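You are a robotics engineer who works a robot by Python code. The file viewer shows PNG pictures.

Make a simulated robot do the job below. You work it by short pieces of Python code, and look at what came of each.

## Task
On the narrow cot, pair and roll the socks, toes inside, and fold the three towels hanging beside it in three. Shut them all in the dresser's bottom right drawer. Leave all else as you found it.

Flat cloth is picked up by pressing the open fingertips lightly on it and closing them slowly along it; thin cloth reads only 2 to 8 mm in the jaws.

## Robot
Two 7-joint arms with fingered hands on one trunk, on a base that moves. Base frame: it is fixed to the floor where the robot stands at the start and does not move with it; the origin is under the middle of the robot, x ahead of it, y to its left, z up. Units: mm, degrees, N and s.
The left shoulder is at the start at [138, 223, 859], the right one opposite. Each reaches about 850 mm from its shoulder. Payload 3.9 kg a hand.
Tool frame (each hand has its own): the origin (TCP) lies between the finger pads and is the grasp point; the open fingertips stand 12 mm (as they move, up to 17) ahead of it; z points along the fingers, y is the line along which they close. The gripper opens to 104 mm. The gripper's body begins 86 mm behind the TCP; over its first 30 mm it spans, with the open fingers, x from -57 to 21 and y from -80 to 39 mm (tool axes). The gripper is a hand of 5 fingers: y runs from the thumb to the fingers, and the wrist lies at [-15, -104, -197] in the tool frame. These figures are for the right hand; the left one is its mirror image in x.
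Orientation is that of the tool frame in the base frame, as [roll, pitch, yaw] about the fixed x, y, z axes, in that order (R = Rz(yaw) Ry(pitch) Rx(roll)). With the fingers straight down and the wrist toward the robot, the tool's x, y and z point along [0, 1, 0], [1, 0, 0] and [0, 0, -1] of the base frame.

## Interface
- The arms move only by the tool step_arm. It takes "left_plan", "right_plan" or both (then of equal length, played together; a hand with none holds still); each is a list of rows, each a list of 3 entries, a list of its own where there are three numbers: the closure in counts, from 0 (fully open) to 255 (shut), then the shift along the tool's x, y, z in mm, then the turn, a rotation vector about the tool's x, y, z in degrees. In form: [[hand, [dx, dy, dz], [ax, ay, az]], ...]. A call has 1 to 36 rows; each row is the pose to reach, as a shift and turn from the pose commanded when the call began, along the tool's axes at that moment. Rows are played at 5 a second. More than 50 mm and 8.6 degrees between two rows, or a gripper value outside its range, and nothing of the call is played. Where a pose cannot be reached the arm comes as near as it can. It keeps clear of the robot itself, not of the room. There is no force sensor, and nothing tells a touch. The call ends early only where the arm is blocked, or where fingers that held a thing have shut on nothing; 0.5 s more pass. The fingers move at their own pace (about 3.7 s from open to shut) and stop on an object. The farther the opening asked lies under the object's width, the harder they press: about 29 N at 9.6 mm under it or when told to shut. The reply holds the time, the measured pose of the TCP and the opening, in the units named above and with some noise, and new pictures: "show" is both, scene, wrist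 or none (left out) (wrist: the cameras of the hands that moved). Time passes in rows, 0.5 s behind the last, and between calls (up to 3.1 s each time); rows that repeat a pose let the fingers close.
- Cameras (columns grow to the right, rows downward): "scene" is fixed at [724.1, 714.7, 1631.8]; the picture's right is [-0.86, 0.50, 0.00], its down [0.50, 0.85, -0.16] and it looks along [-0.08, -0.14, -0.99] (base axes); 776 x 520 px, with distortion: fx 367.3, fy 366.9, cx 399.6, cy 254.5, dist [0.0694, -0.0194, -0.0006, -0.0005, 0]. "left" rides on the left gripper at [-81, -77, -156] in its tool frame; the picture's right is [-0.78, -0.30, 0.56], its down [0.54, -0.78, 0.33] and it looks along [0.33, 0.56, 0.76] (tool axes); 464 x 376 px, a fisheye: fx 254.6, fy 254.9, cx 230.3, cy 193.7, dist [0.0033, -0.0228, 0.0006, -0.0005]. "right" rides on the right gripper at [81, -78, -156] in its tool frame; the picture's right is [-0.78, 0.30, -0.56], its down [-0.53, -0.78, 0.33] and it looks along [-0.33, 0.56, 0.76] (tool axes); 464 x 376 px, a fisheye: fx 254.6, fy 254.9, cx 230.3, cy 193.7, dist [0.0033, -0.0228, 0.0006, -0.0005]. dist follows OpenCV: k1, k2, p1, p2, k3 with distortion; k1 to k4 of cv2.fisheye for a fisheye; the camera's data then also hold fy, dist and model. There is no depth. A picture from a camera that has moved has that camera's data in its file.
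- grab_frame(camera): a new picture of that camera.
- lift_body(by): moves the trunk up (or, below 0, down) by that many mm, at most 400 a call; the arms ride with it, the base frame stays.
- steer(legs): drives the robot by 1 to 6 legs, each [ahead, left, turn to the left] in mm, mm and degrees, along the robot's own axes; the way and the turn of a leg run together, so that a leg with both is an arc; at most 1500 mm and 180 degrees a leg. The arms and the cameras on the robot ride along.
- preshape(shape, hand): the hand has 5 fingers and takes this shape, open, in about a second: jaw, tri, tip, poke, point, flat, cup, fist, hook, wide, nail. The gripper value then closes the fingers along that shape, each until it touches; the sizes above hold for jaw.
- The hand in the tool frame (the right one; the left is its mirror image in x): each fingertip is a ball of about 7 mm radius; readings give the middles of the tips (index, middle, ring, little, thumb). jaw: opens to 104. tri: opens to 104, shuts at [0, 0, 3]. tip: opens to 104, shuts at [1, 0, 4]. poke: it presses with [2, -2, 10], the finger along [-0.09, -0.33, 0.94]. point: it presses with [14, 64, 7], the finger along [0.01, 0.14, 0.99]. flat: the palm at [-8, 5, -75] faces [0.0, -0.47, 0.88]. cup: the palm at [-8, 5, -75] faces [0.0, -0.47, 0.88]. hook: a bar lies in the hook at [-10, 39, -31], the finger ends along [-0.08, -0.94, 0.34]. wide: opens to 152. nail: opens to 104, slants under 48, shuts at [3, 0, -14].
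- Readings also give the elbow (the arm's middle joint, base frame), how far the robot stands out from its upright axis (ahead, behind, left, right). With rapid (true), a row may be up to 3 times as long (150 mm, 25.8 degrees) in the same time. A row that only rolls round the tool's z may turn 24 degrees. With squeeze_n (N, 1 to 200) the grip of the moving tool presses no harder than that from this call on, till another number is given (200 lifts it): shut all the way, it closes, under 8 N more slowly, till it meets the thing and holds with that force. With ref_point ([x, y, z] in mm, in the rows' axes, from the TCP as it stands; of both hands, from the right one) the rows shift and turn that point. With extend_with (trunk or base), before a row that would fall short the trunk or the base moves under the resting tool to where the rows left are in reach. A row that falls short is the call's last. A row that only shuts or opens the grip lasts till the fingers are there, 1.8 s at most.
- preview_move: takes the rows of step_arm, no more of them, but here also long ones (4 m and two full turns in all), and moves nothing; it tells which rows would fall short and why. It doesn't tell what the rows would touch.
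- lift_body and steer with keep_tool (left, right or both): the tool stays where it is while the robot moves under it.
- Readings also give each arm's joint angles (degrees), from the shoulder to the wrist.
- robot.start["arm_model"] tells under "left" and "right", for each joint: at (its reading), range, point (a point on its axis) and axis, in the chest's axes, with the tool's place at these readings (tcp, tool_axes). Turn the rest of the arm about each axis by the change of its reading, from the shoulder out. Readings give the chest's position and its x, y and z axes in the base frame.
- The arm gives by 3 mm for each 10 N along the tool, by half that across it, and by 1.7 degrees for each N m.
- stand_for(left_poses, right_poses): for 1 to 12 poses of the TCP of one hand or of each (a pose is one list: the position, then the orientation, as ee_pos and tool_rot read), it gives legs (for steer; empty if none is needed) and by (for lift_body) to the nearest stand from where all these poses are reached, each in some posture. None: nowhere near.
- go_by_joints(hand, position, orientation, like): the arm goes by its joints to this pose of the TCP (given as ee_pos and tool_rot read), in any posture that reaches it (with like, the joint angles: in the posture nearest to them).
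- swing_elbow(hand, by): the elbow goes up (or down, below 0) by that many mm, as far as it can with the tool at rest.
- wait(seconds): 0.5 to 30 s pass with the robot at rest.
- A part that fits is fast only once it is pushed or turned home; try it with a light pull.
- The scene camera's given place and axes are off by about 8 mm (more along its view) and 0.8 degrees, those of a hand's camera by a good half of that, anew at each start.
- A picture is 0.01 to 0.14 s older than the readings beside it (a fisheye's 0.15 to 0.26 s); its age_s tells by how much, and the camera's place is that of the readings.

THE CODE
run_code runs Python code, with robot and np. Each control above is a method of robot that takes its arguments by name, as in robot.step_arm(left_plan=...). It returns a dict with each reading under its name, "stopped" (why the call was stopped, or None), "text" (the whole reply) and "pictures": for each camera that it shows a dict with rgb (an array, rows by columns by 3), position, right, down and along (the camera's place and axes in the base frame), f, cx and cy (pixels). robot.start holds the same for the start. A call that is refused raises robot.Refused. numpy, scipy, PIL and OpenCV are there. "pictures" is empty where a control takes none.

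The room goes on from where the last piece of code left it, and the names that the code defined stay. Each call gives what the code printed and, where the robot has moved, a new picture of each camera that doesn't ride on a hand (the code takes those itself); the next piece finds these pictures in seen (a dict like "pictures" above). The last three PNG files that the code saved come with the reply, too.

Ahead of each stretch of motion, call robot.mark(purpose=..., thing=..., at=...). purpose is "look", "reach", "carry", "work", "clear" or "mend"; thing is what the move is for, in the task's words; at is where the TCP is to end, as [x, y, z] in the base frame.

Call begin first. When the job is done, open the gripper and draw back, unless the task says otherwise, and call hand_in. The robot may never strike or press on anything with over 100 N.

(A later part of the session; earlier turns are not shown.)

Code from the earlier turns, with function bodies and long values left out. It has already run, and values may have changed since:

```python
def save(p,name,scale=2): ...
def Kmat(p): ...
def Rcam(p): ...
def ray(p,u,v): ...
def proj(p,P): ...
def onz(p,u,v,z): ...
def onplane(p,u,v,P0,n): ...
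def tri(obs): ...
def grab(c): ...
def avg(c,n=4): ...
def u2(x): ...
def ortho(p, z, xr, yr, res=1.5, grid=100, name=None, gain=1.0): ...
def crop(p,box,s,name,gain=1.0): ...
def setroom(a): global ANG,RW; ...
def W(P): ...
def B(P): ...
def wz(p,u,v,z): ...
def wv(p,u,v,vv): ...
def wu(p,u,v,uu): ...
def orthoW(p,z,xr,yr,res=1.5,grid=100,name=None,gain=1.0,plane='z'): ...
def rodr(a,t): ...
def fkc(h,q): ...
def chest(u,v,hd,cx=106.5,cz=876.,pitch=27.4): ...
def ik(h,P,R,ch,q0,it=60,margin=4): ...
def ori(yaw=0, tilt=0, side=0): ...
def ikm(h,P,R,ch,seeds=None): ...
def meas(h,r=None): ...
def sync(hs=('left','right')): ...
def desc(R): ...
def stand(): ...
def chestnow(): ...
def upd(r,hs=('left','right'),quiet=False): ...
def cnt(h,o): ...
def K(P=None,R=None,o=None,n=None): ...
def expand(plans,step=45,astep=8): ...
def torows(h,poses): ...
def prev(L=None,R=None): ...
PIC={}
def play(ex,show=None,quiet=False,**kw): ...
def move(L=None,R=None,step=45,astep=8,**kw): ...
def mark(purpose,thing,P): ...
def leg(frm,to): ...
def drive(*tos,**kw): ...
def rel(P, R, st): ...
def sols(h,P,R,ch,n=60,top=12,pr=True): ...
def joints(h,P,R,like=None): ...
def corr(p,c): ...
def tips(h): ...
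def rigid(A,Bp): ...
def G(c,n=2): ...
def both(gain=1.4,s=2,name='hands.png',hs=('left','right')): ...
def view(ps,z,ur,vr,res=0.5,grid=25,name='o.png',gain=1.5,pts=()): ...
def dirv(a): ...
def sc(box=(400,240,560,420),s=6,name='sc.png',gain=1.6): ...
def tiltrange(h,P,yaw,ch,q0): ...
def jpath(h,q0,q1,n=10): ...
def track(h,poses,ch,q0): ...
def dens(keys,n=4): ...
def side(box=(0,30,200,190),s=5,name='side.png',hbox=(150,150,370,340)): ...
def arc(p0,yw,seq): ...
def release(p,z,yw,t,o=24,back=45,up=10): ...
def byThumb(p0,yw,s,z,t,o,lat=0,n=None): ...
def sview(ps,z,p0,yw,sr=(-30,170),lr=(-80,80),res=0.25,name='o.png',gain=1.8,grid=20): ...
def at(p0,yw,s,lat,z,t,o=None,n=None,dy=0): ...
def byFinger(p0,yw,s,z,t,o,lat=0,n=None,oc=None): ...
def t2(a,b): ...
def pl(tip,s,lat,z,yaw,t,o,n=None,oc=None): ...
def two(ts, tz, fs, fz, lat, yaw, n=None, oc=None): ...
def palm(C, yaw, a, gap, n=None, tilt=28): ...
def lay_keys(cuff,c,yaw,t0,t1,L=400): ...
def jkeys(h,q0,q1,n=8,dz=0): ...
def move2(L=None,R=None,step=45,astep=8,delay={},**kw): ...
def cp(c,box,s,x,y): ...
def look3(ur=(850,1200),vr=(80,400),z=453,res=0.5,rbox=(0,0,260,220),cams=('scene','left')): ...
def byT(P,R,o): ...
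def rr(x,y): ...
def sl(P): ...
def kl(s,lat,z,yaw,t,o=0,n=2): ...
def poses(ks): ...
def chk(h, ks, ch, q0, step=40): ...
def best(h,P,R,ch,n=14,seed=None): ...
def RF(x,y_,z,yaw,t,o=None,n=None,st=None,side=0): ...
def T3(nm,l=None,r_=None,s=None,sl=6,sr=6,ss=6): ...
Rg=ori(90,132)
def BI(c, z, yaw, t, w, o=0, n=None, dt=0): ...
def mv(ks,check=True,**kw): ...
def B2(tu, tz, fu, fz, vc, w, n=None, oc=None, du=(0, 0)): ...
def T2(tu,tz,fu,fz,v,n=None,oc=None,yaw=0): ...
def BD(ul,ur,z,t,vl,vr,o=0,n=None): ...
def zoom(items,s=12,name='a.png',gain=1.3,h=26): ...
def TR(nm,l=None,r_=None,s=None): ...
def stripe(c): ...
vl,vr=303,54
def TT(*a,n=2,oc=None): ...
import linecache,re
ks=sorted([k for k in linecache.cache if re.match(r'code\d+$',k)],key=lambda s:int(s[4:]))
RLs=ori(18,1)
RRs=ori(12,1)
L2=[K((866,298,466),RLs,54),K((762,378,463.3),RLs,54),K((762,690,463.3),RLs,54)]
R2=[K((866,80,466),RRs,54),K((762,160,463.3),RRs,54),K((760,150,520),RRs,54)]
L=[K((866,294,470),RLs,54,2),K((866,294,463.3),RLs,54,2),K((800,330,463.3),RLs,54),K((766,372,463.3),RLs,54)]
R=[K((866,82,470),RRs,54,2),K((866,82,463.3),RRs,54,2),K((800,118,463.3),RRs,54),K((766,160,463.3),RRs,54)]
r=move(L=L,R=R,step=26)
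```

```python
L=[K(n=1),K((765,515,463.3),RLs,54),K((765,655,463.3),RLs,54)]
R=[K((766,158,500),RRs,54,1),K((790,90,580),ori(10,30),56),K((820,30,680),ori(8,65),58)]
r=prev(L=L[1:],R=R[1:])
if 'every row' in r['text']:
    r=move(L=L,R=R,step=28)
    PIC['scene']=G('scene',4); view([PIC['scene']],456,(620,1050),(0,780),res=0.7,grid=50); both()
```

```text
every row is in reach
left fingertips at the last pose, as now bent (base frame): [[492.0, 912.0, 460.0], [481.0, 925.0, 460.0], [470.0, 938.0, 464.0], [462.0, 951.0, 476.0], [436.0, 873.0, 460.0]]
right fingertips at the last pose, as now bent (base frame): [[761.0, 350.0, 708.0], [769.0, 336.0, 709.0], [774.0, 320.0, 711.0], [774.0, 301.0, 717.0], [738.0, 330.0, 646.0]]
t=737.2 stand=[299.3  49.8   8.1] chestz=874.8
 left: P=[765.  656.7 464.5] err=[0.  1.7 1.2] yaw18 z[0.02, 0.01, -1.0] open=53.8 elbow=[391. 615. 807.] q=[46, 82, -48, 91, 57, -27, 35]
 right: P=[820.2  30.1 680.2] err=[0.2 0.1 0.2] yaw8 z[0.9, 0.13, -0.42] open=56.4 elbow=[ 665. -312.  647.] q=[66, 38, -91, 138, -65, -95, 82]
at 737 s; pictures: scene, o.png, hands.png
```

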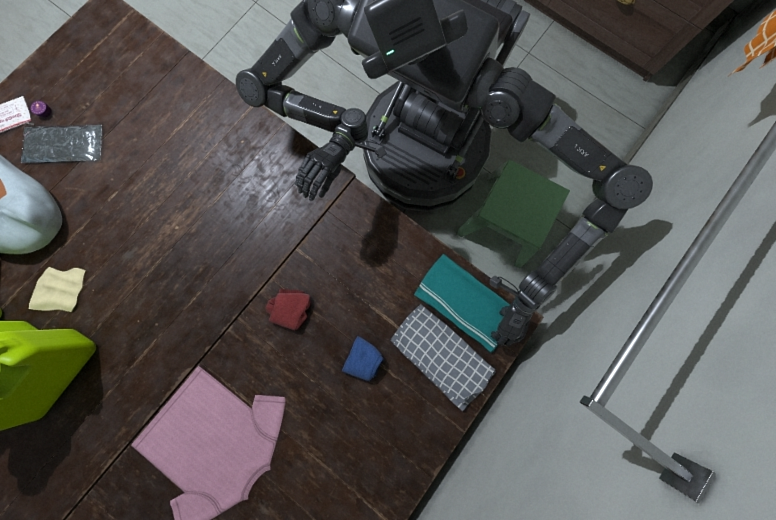

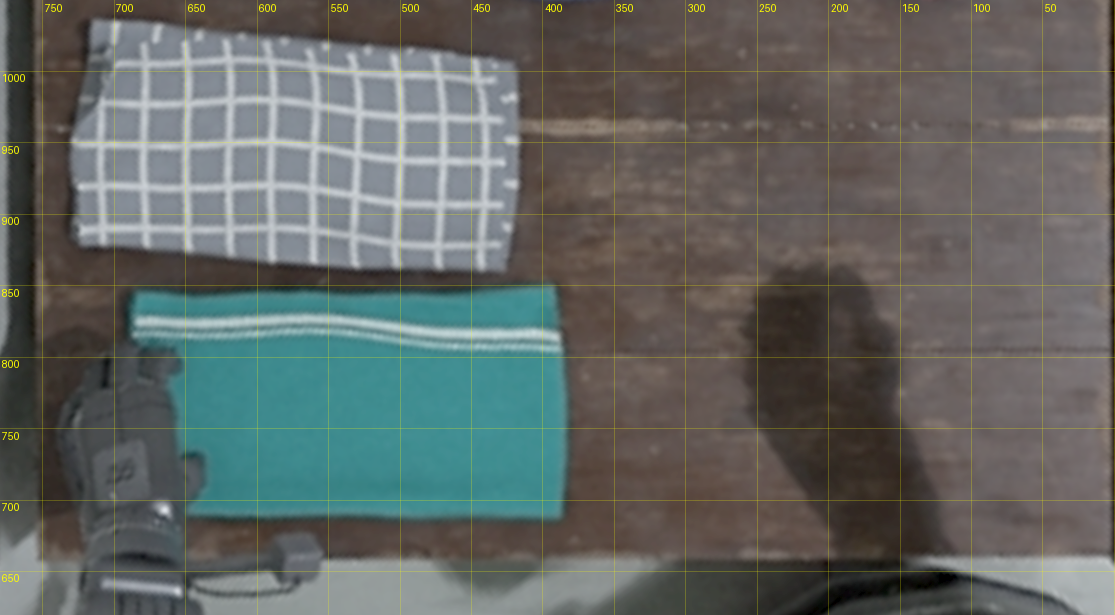

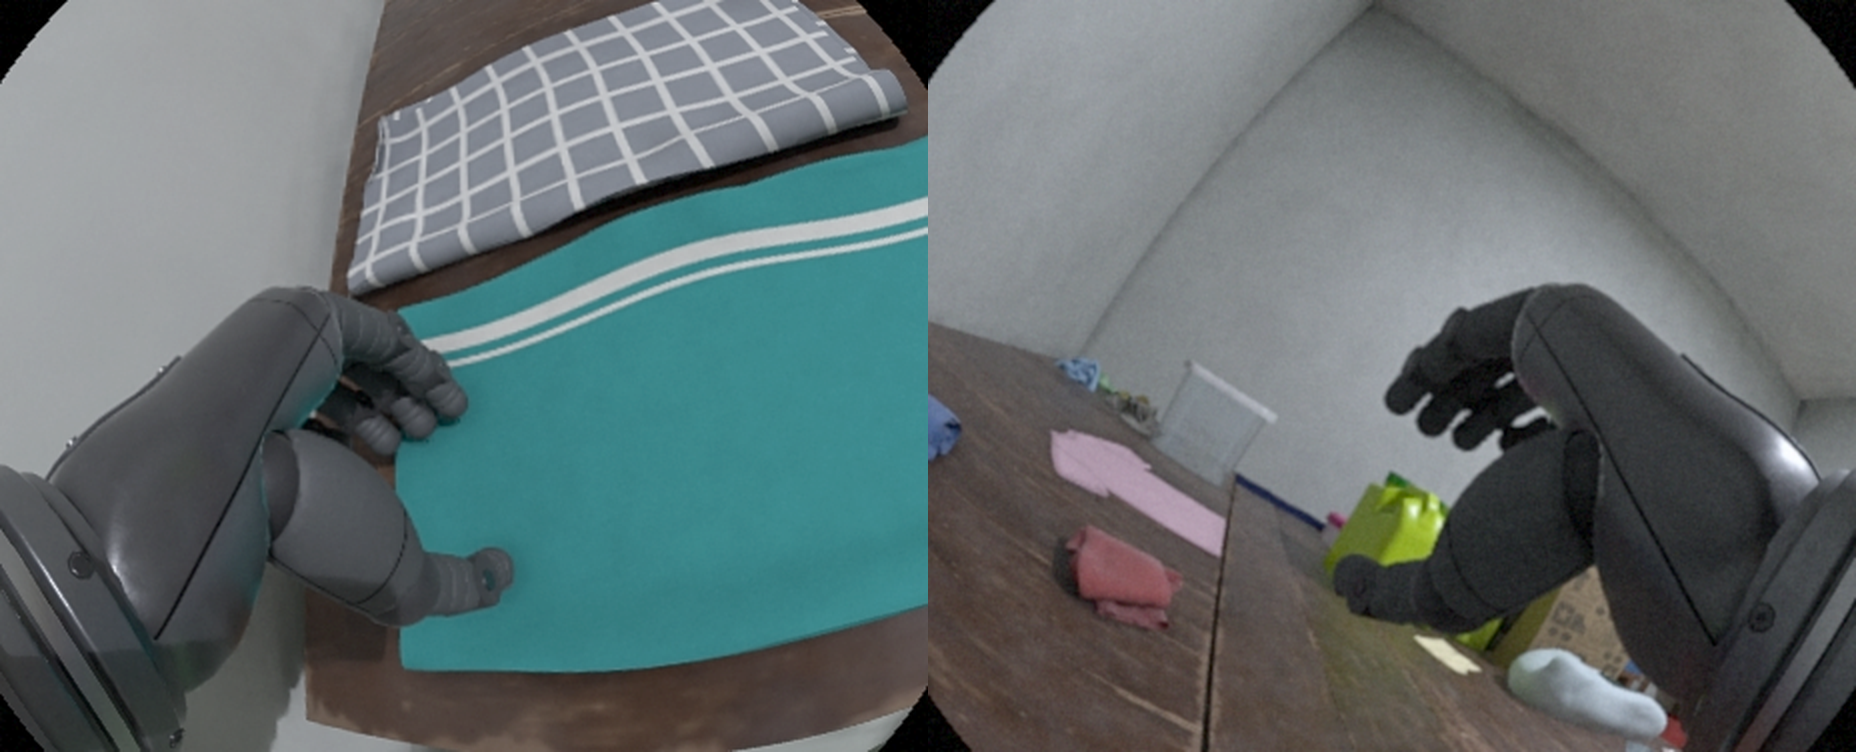

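```python
print(wv(PIC['scene'],731,72,640).round(), wv(PIC['scene'],764,64,660).round())
view([PIC['scene']],0,(-700,700),(-100,800),res=1.2,grid=100,name='floor.png')
view([PIC['scene']],250,(-700,700),(-100,800),res=1.2,grid=100,name='z250.png')
crop(PIC['scene'],(500,0,776,140),5,'s.png',2.0)
```

```text
[ 86. 640. 881.] [108. 660. 945.]
at 737 s; pictures: floor.png, z250.png, s.png
```

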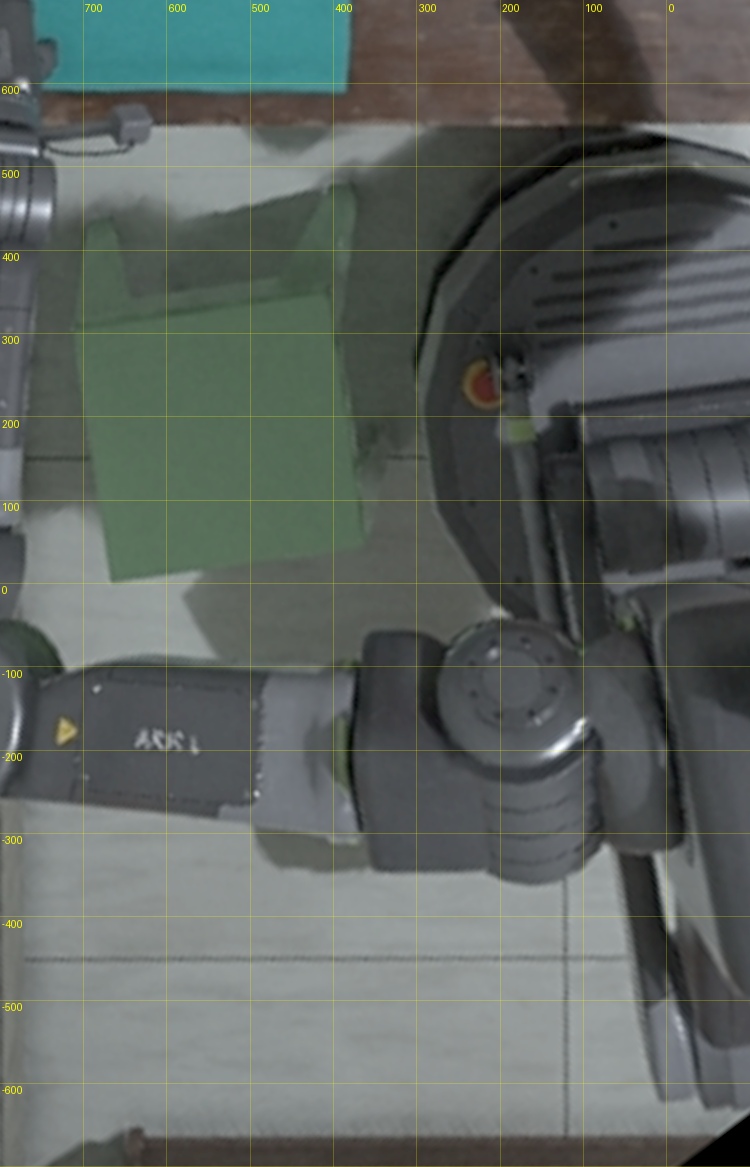

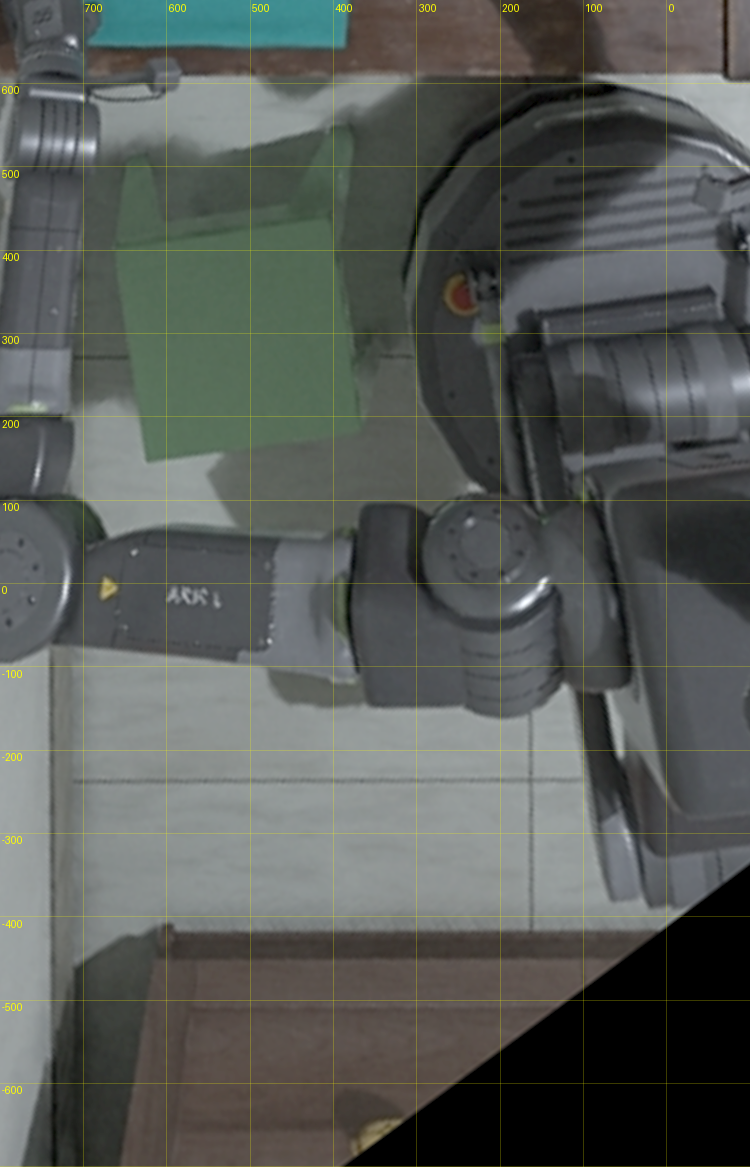

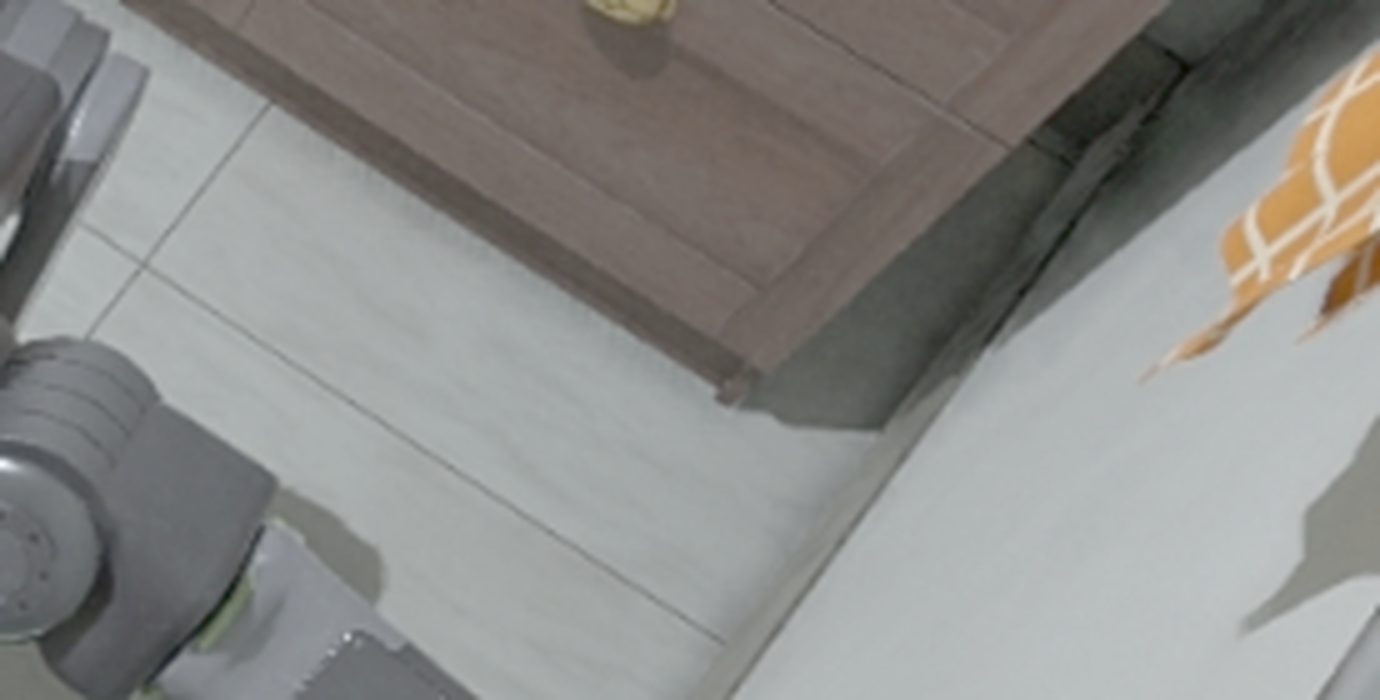

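```python
mark('reach','orange towel',(55,640,900))
L=[K((765,648,505),RLs,54),K((790,450,620),ori(14,45),58),RF(500,122,790,0,115,60)]
R=[K(),K((820,10,730),ori(8,85),58),RF(500,-122,790,0,115,60)]
r=prev(L=L,R=R)
if 'every row' in r['text']:
    r=move(L=L,R=R,step=48,astep=8.4)
    print(r['text'])
```

```text
every row is in reach
left fingertips at the last pose, as now bent (base frame): [[623.0, 505.0, 822.0], [614.0, 520.0, 822.0], [603.0, 533.0, 820.0], [585.0, 540.0, 817.0], [644.0, 525.0, 759.0]]
right fingertips at the last pose, as now bent (base frame): [[739.0, 304.0, 824.0], [747.0, 289.0, 824.0], [752.0, 274.0, 823.0], [750.0, 255.0, 819.0], [767.0, 314.0, 758.0]]
t=741.1 stand=[299.3  49.8   8.1] chestz=874.5
 left: P=[776.7 241.1 790.4] err=[-0.3 -0.   0.4] yaw8 z[0.9, 0.13, 0.42] open=60.1 elbow=[493. 502. 620.] q=[52, 40, -69, 122, -117, -80, 106]
 right: P=[811.6  -0.5 789.4] err=[ 0.2 -0.1 -0.6] yaw8 z[0.9, 0.13, 0.42] open=58.2 elbow=[ 680. -331.  678.] q=[73, 43, -94, 122, -108, -96, 99]
time_s: 741.1
left_ee_pos: [629.1, 515.4, 790.4]
left_tool_rot: [64.9, 0.0, 120.3]
left_opening: 60.1
left_shape: jaw
left_fingertips: [[-6.9, 37.0, 4.2], [11.2, 37.0, 4.7], [27.6, 36.7, -0.3], [42.1, 39.0, -12.4], [-0.2, -38.2, 3.5]]
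left_joint angles: [51.8, 39.9, -69.1, 122.1, -117.0, -79.8, 105.7]
left_elbow: [268.0, 650.0, 620.0]
right_ee_pos: [752.3, 304.6, 789.4]
right_tool_rot: [65.0, 0.1, 120.0]
right_opening: 58.2
right_shape: jaw
right_fingertips: [[6.0, 37.2, 3.9], [-11.8, 36.3, 3.9], [-27.0, 37.1, -0.5], [-41.9, 39.7, -11.9], [0.0, -38.0, 3.5]]
right_joint angles: [72.9, 43.0, -93.8, 122.3, -108.5, -96.2, 98.9]
right_elbow: [755.0, -51.0, 678.0]
left joints allow a turn about the tool's z of: [80.0, -120.0]
right joints allow a turn about the tool's z of: [120.0, -80.0]
trunk travel left (down, up): [-22.0, 370.0]
robot x, y, heading: [258.6, 158.6, 30.2]
stands out: [530.0, 460.0, 490.0, 500.0]
chest position: [352.7, 213.8, 874.5]
chest axes: [[0.7639, 0.4492, -0.4634], [-0.5069, 0.862, 0.0], [0.3994, 0.2349, 0.8862]]
at 741 s; pictures: scene
```

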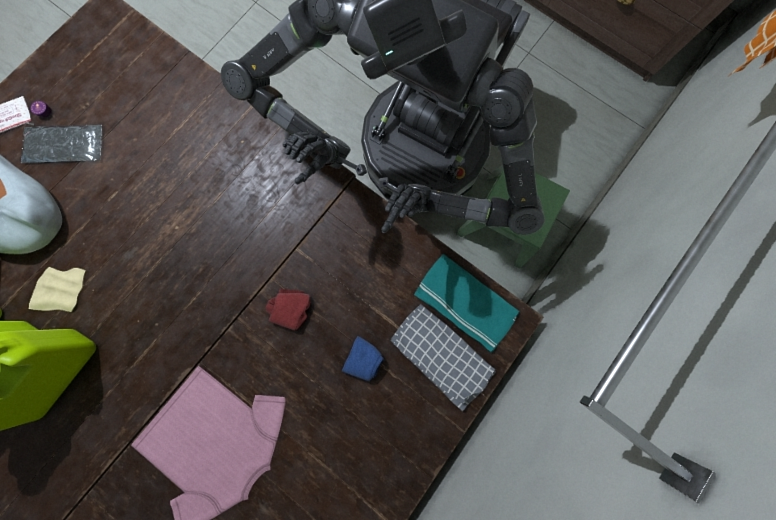

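```python
r=drive((160,-55,35),(-35,-15,90))
for c in ('left','right','scene'): PIC[c]=G(c,5)
both(); crop(PIC['scene'],(620,0,776,130),7,'s.png',1.3)
```

```text
t=745.6 stand=[-35.5 -15.7  90.8] chestz=874.5
 left: P=[-156.2  479.2  789.8] err=[0. 0. 0.] yaw90 z[-0.01, 0.91, 0.42] open=60.1 elbow=[-453.  232.  620.] q=[52, 40, -69, 122, -117, -80, 106]
 right: P=[ 88.2 481.1 789.5] err=[0. 0. 0.] yaw90 z[-0.0, 0.91, 0.42] open=58.2 elbow=[397. 306. 678.] q=[73, 43, -94, 122, -108, -96, 99]
at 746 s; pictures: scene, hands.png, s.png
```

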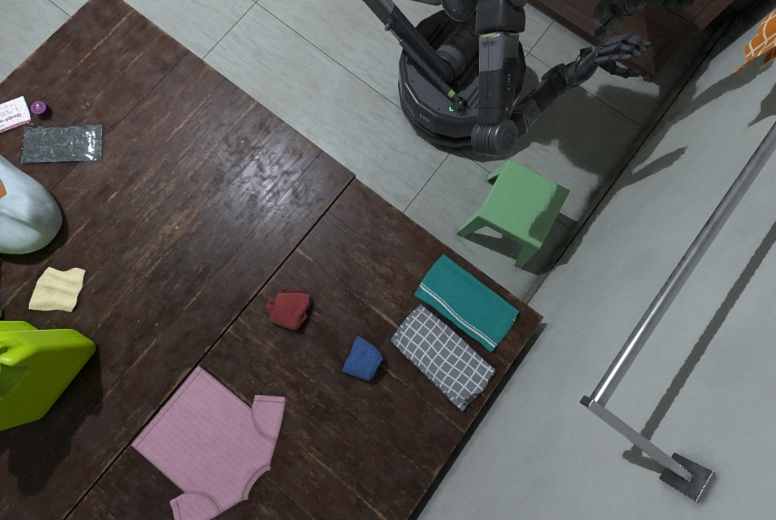

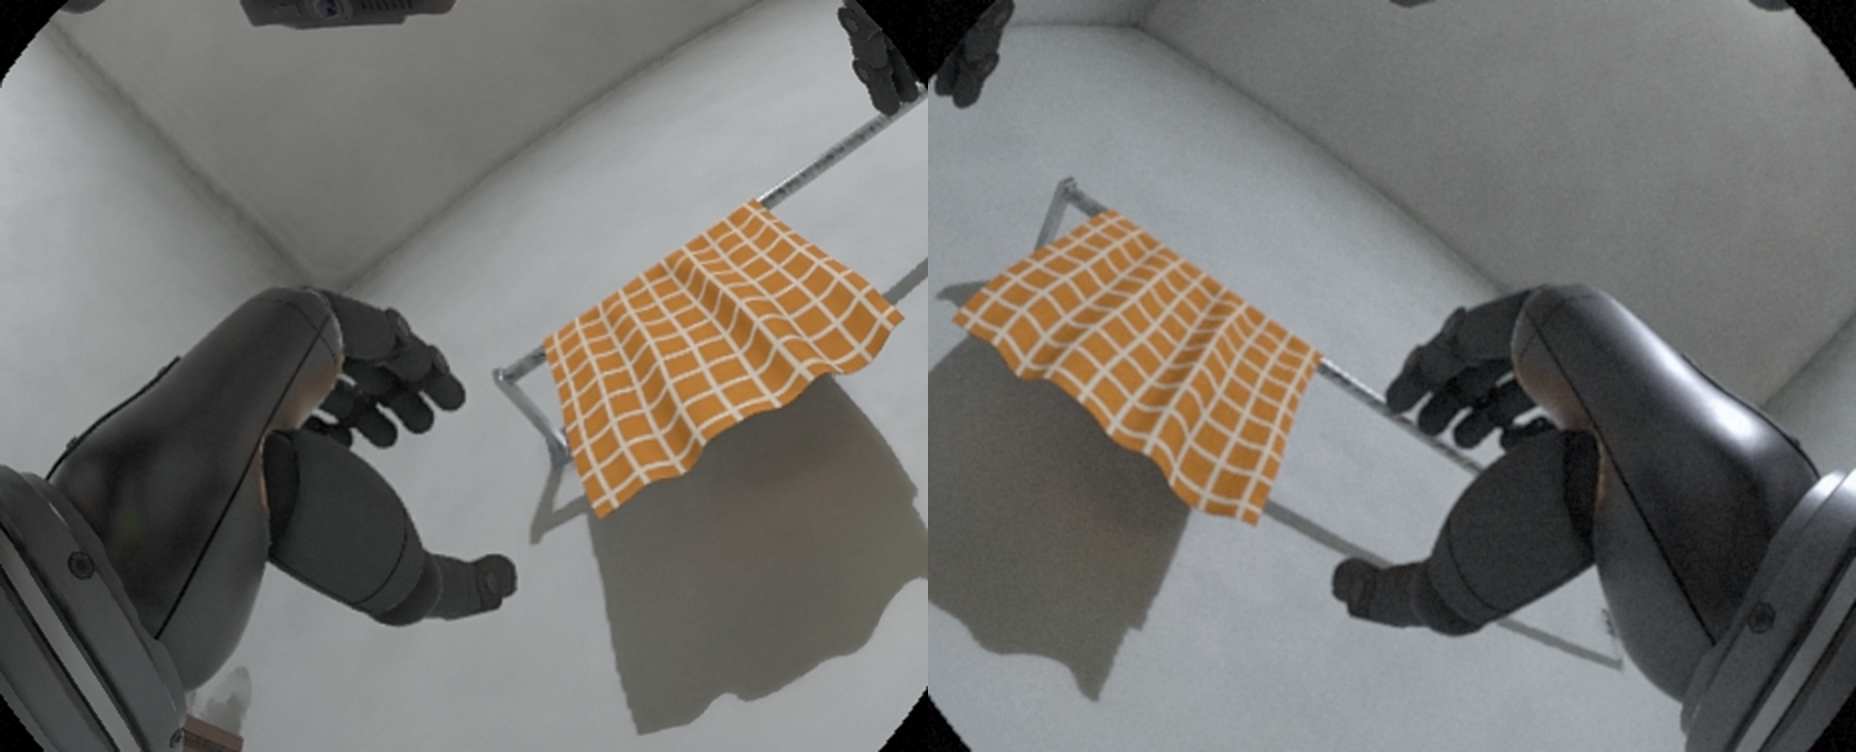

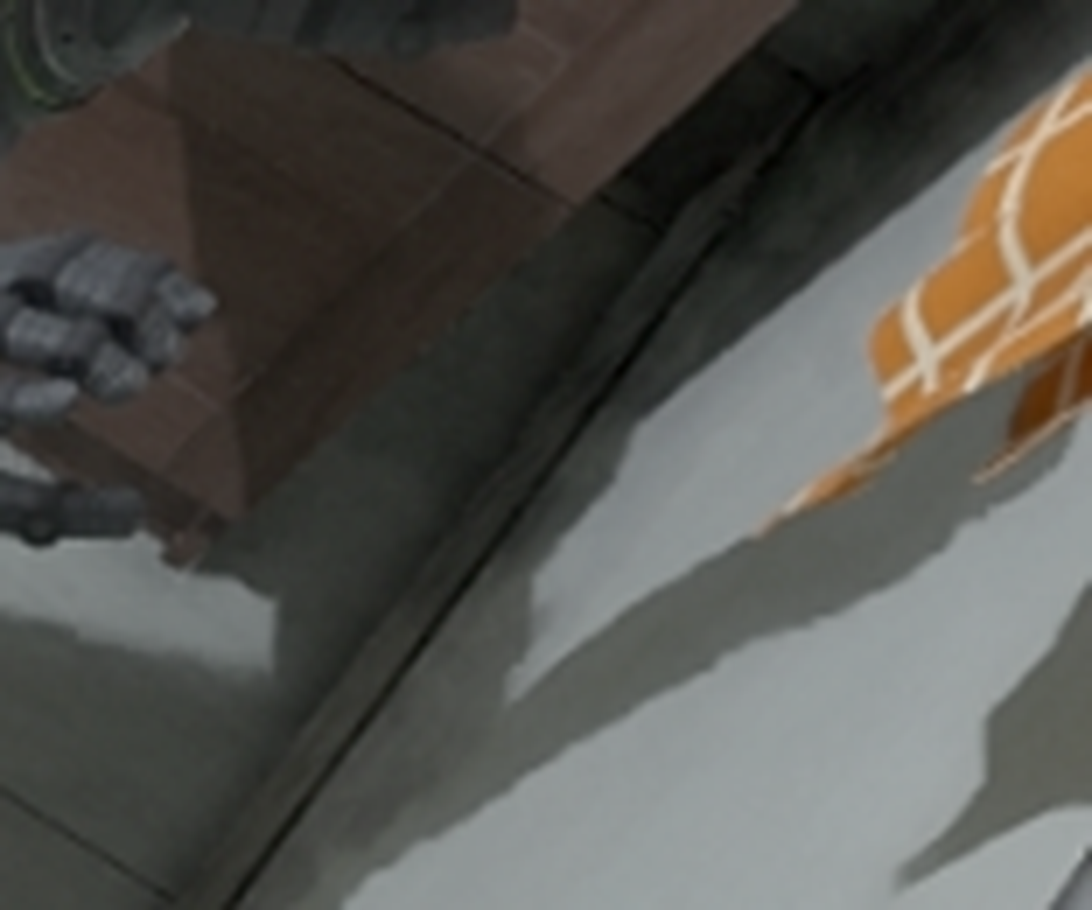

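```python
zoom([('left',(310,245)),('right',(30,160))],name='a.png',s=14)
zoom([('left',(436,165)),('right',(148,250)),('scene',(742,62))],name='b.png')
```

```text
at 746 s; pictures: a.png, b.png
```

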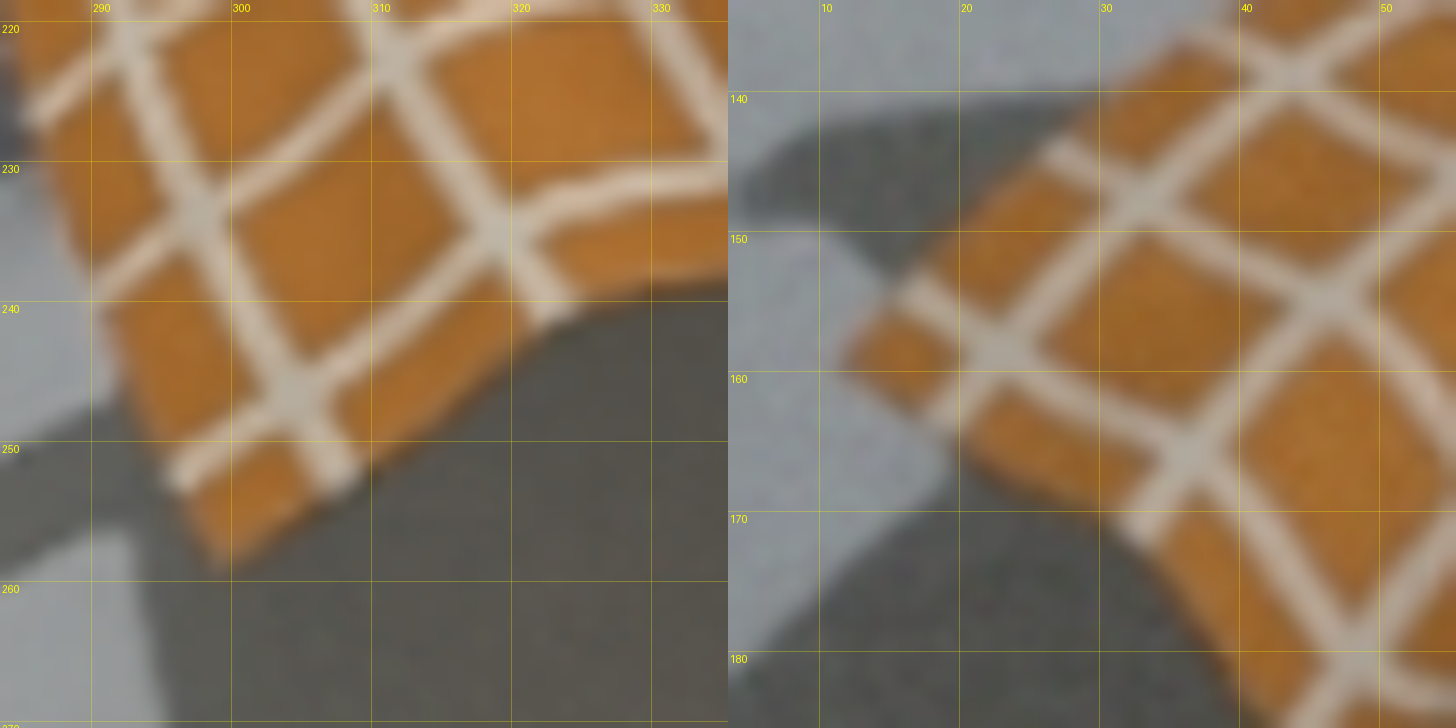

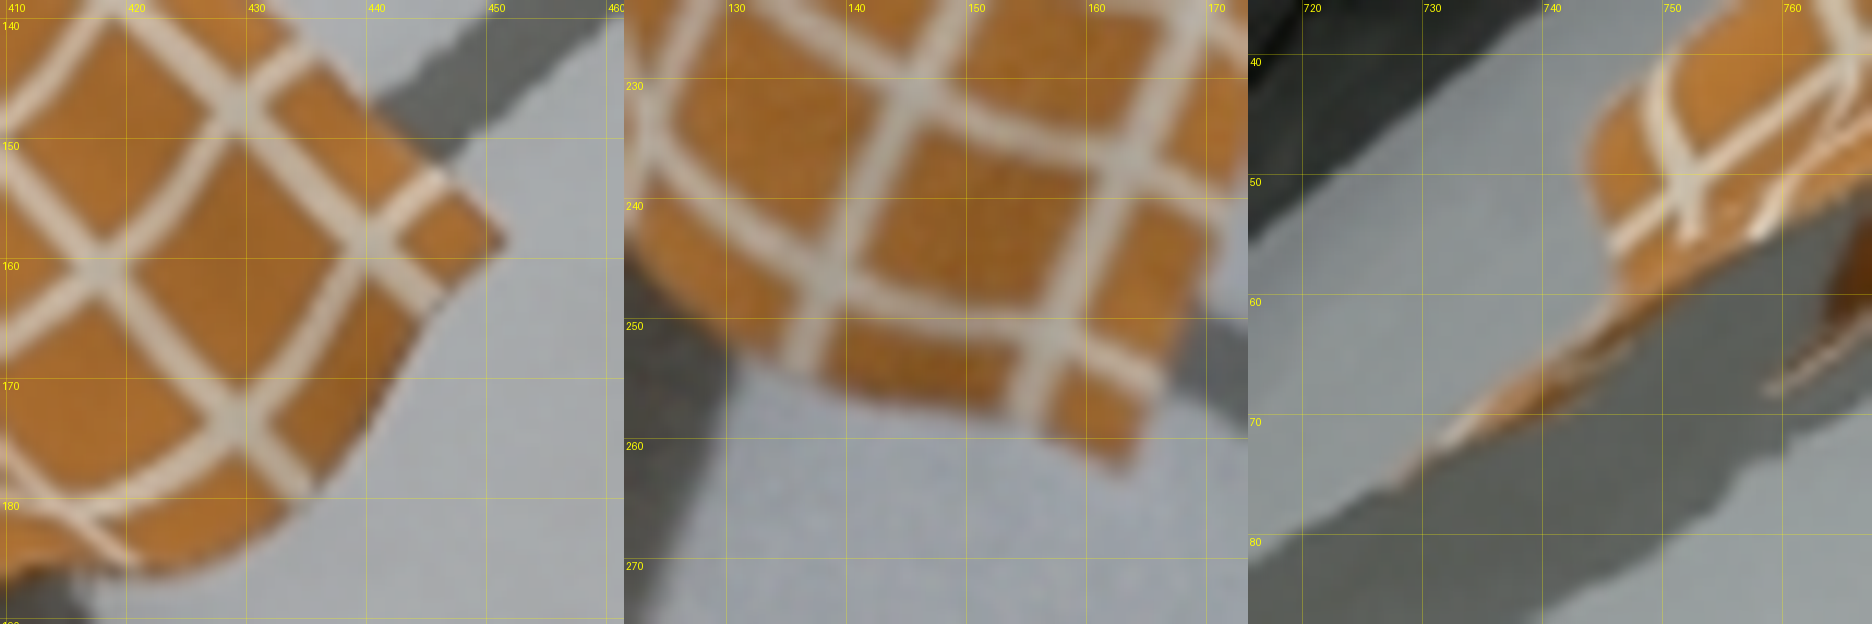

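```python
TR('cl',(299.2,259.6),(11.0,159.2)); TR('l11',(304.6,247.6),(23.2,158.4)); TR('l21',(319.0,235.0),(36.6,166.0)); TR('l12',(297.8,234.2),(33.2,147.7)); TR('l22',(311.3,223.2),(46.2,155.0))
TR('cr',(452.2,158.6),(163.4,263.6)); TR('cr3',(452.2,158.6),(163.4,263.6),(727,76.3)); TR('r11',(440.0,158.6),(157.6,251.3)); TR('r21',(429.5,173.7),(138.7,247.0)); TR('r12',(429.0,147.3),(163.5,237.3)); TR('r22',(418.0,161.3),(145.6,231.2))
print('back',[wv(PIC['scene'],758.5,68,v).round() for v in (645,655,665,675)])
TR('topl',(272.5,171),(91.5,105)); TR('topr',(377,99.5),(197,176))
```

```text
cl [-158.   628.4  864.7] [0.4, 0.4]
l11 [-145.7  628.   878.9] [0.1, 0.1]
l21 [-119.6  622.1  879. ] [1.0, 1.0]
l12 [-148.2  625.8  905.1] [0.5, 0.5]
l22 [-123.5  623.4  907.3] [0.8, 0.8]
cr [ 93.  627.7 860.3] [0.2, 0.2]
cr3 [ 97.8 640.7 872.8] [4.0, 1.8, 4.8]
r11 [ 80.7 628.8 875.2] [0.2, 0.2]
r21 [ 56.6 639.3 874.5] [0.5, 0.5]
r12 [ 81.5 624.8 900.4] [0.7, 0.7]
r22 [ 56.2 633.4 900.8] [0.3, 0.3]
back [array([155., 645., 973.]), array([124., 655., 947.]), array([ 93., 665., 922.]), array([ 62., 675., 896.])]
topl [-153.8  624.1 1091.3] [0.6, 0.6]
topr [ 103.3  617.8 1080.9] [0.7, 0.7]
at 746 s; pictures: none, as the robot has not moved
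```

```python
GL=np.array([-141.,641,904]); GR=np.array([75.,645,902])
L=[K(GL+[-10,-60,-72],ori(90,126),60),K(GL+[0,-4,-42],Rg,60),K(GL,Rg,56,2)]
R=[K(GR+[5,-62,-72],ori(90,126),60),K(GR+[0,-4,-44],Rg,62),K(GR,Rg,58,2)]
r=prev(L=L,R=R)
if 'every row' in r['text']:
    r=move(L=L,R=R,step=35); both()
```

```text
every row is in reach
left fingertips at the last pose, as now bent (base frame): [[-358.0, 523.0, 934.0], [-374.0, 517.0, 934.0], [-388.0, 507.0, 931.0], [-397.0, 493.0, 925.0], [-382.0, 567.0, 878.0]]
right fingertips at the last pose, as now bent (base frame): [[-171.0, 603.0, 932.0], [-155.0, 610.0, 931.0], [-139.0, 612.0, 930.0], [-121.0, 608.0, 924.0], [-184.0, 651.0, 876.0]]
t=748.5 stand=[-35.5 -15.7  90.8] chestz=874.4
 left: P=[-141.2  640.9  904. ] err=[-0.2 -0.1  0. ] yaw90 z[-0.0, 0.74, 0.67] open=56.1 elbow=[-381.  360.  671.] q=[78, 25, -61, 88, -117, -76, 127]
 right: P=[ 74.7 644.4 902.9] err=[-0.3 -0.6  0.9] yaw90 z[-0.01, 0.74, 0.67] open=57.8 elbow=[337. 392. 735.] q=[92, 30, -82, 89, -102, -90, 122]
at 749 s; pictures: scene, hands.png
```

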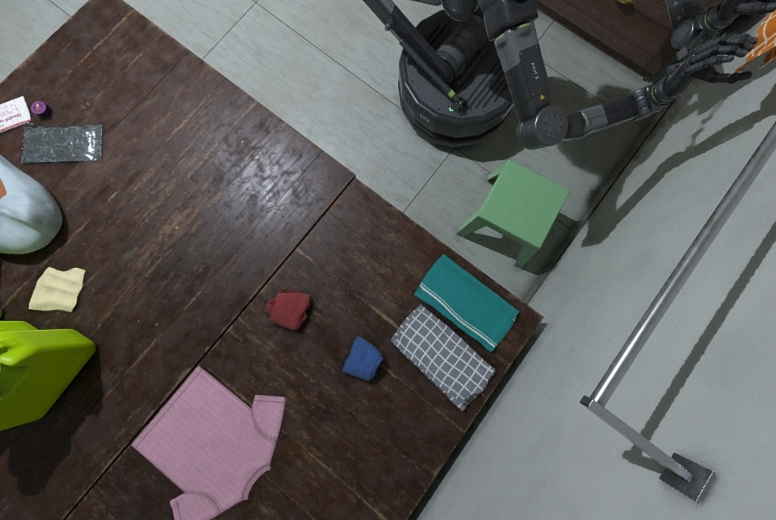

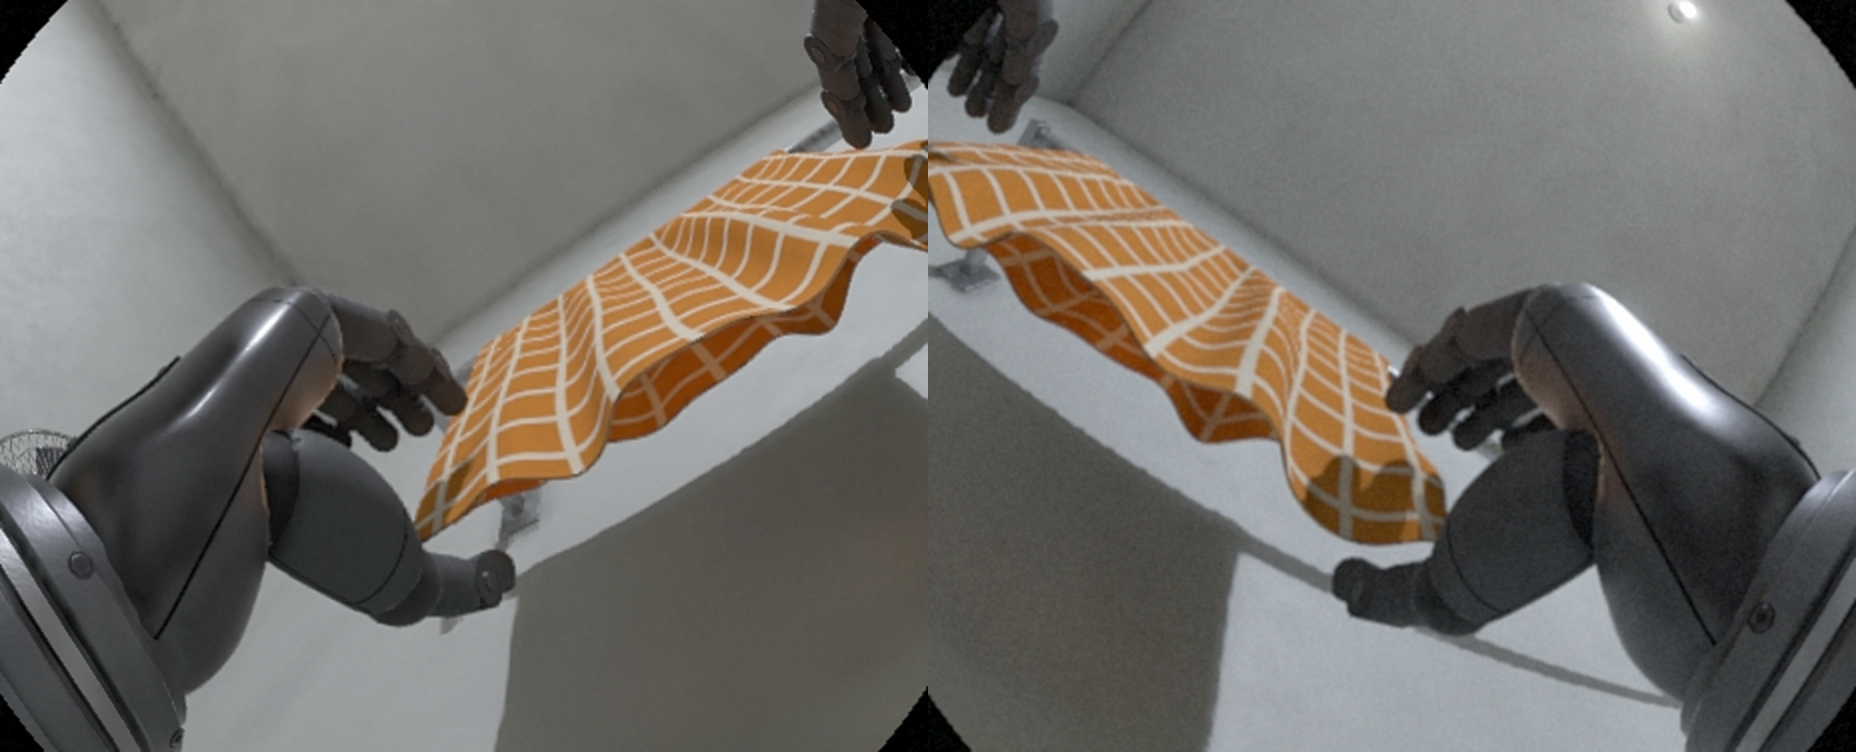

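```python
print('L first line at hem',[wv(PIC['left'],438/2,530/2,v).round() for v in (630,640,650)])
print('L second line at hem',[wv(PIC['left'],493/2,481/2,v).round() for v in (625,635,645)])
print('R first line at hem',[wv(PIC['right'],(1424-928)/2,538/2,v).round() for v in (630,640,650)])
print('R second line at hem',[wv(PIC['right'],(1348-928)/2,539/2,v).round() for v in (640,650,660)])
zoom([('left',(228,250)),('right',(232,255))],s=11,h=36)
```

```text
L first line at hem [array([-131.,  630.,  852.]), array([-145.,  640.,  873.]), array([-158.,  650.,  894.])]
L second line at hem [array([-109.,  625.,  851.]), array([-119.,  635.,  874.]), array([-129.,  645.,  897.])]
R first line at hem [array([ 66., 630., 846.]), array([ 80., 640., 867.]), array([ 95., 650., 888.])]
R second line at hem [array([ 48., 640., 845.]), array([ 57., 650., 862.]), array([ 66., 660., 879.])]
at 749 s; pictures: a.png
```

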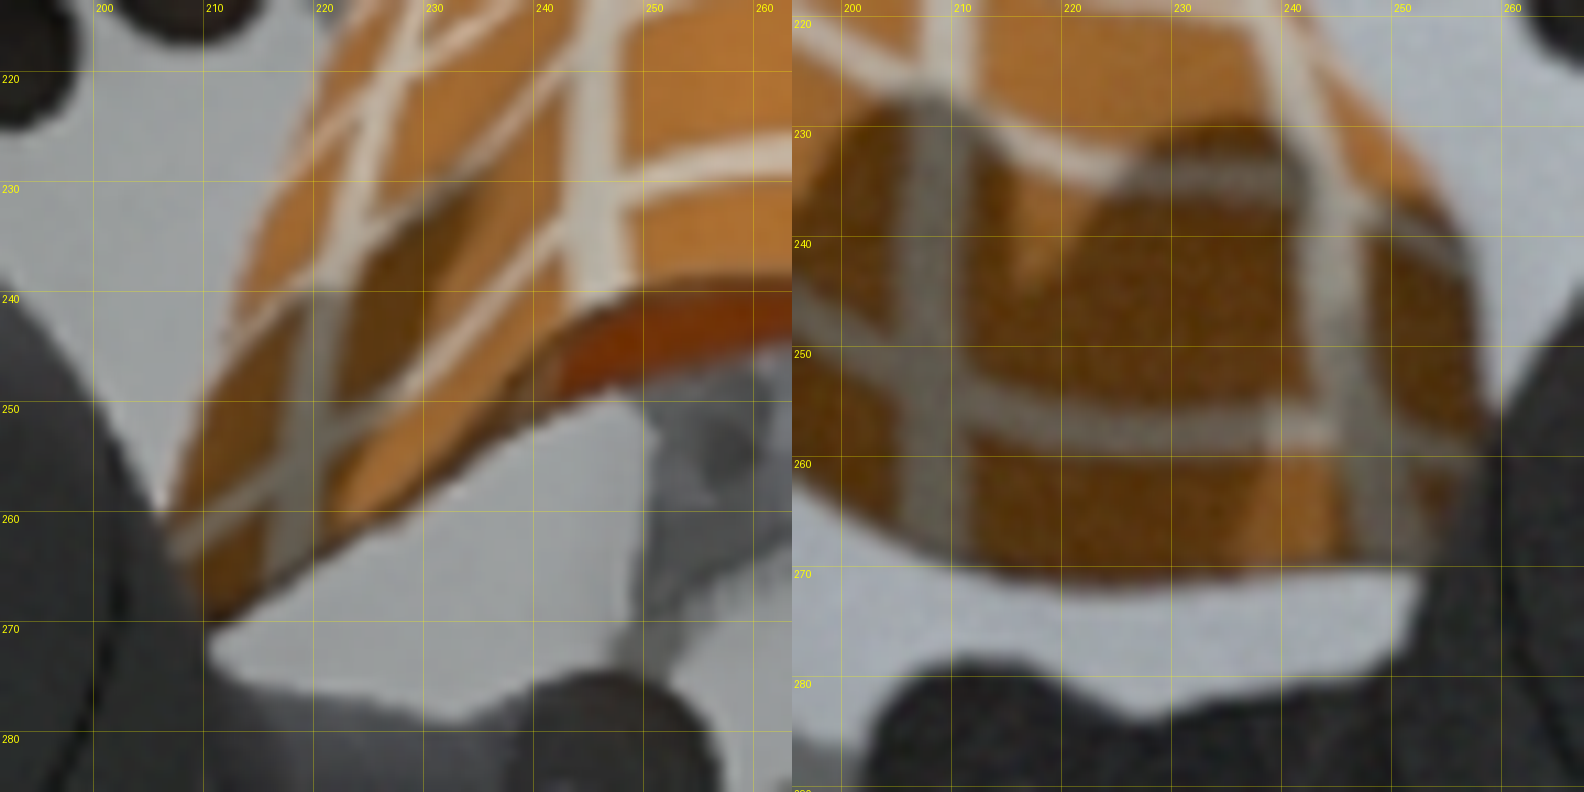

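```python
GL=np.array([-138.,642,902]); GR=np.array([75.,648,901])
r=move(L=[K(GL,Rg,40,3),K(o=0,n=6),K(n=2)],R=[K(GR,Rg,42,3),K(o=0,n=6),K(n=2)],squeeze_n=25)
mark('carry','orange towel',(610,67,850))
r=mv([BI((-31,585),915,90,124,113),BI((-32,535),935,90,118,117)],step=30)
both()
```

```text
t=752.3 stand=[-35.5 -15.7  90.8] chestz=874.4
 left: P=[-137.8  642.3  901.8] err=[ 0.2  0.3 -0.2] yaw90 z[-0.0, 0.74, 0.67] open=5.8 elbow=[-377.  361.  671.] q=[78, 24, -61, 88, -117, -76, 127]
 right: P=[ 73.9 647.7 901.5] err=[-1.1 -0.3  0.5] yaw90 z[-0.01, 0.74, 0.67] open=1.5 elbow=[334. 393. 735.] q=[92, 30, -82, 88, -102, -90, 123]
t=754.5 stand=[-35.5 -15.7  90.8] chestz=874.6
 left: P=[-148.2  535.2  934.1] err=[ 0.8  0.2 -0.9] yaw90 z[0.0, 0.89, 0.46] open=3.9 elbow=[-430.  305.  650.] q=[67, 35, -56, 127, -96, -63, 96]
 right: P=[ 83.9 534.7 934.7] err=[-1.1 -0.3 -0.3] yaw90 z[-0.0, 0.88, 0.47] open=0.0 elbow=[397. 351. 741.] q=[89, 43, -81, 128, -88, -84, 95]
at 755 s; pictures: scene, hands.png
```

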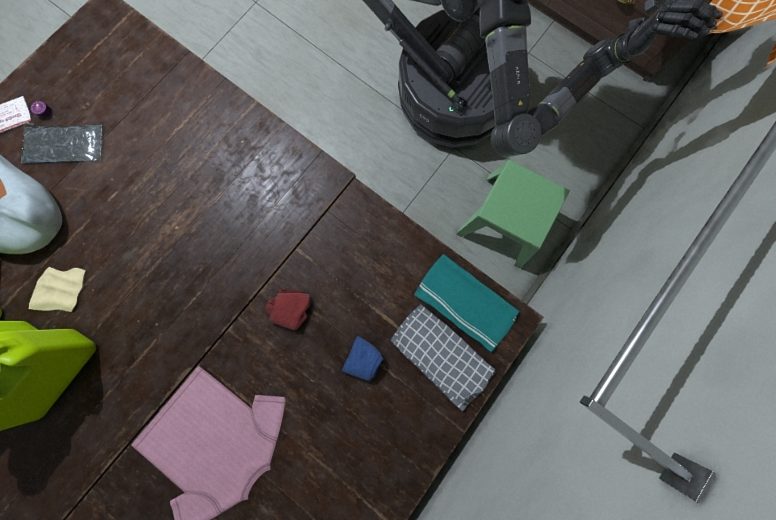

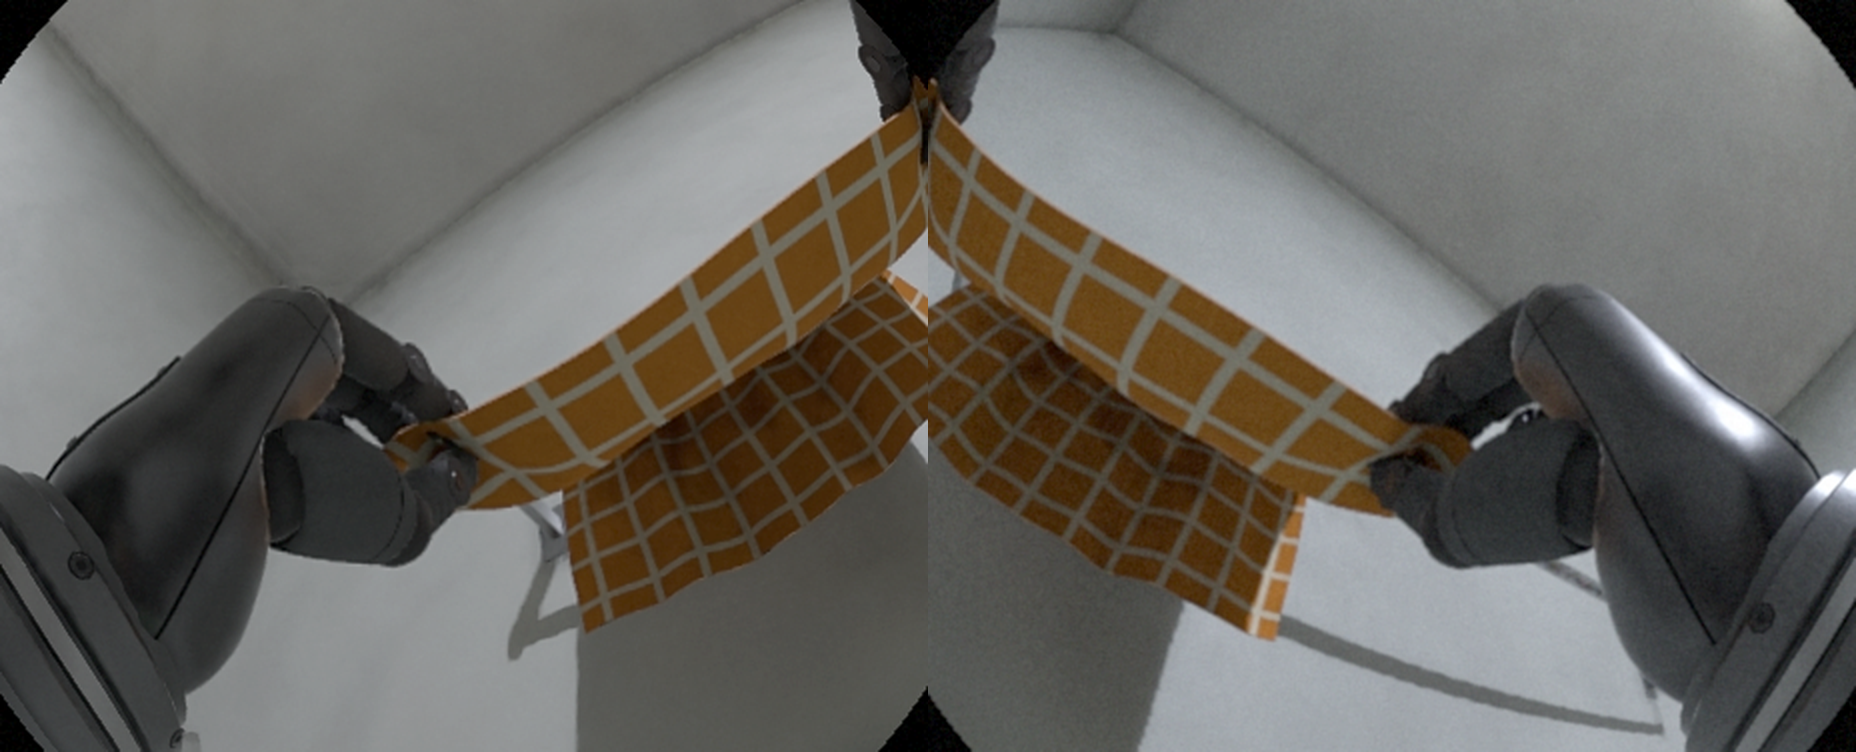

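```python
PIC['scene']=G('scene',2)
view([PIC['scene']],0,(-700,700),(-1100,300),res=1.6,grid=100,name='floor.png')
for k in ks[:0]: pass
allk=sorted([k for k in linecache.cache if re.match(r'code\d+$',k)],key=lambda s:int(s[4:]))
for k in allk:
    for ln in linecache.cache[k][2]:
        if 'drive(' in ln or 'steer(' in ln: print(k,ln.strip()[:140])
```

```text
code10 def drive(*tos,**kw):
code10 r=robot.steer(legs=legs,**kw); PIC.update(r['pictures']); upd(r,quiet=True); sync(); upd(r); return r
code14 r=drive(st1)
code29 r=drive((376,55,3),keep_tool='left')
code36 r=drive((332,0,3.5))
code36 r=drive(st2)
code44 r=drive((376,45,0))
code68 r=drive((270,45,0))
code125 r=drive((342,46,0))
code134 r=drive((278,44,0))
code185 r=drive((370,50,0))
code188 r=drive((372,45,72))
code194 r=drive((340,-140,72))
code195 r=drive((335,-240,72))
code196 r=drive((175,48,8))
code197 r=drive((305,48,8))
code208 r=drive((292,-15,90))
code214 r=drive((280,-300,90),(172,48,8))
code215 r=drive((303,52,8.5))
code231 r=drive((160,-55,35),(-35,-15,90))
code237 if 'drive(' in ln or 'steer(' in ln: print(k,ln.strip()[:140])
at 755 s; pictures: floor.png
```

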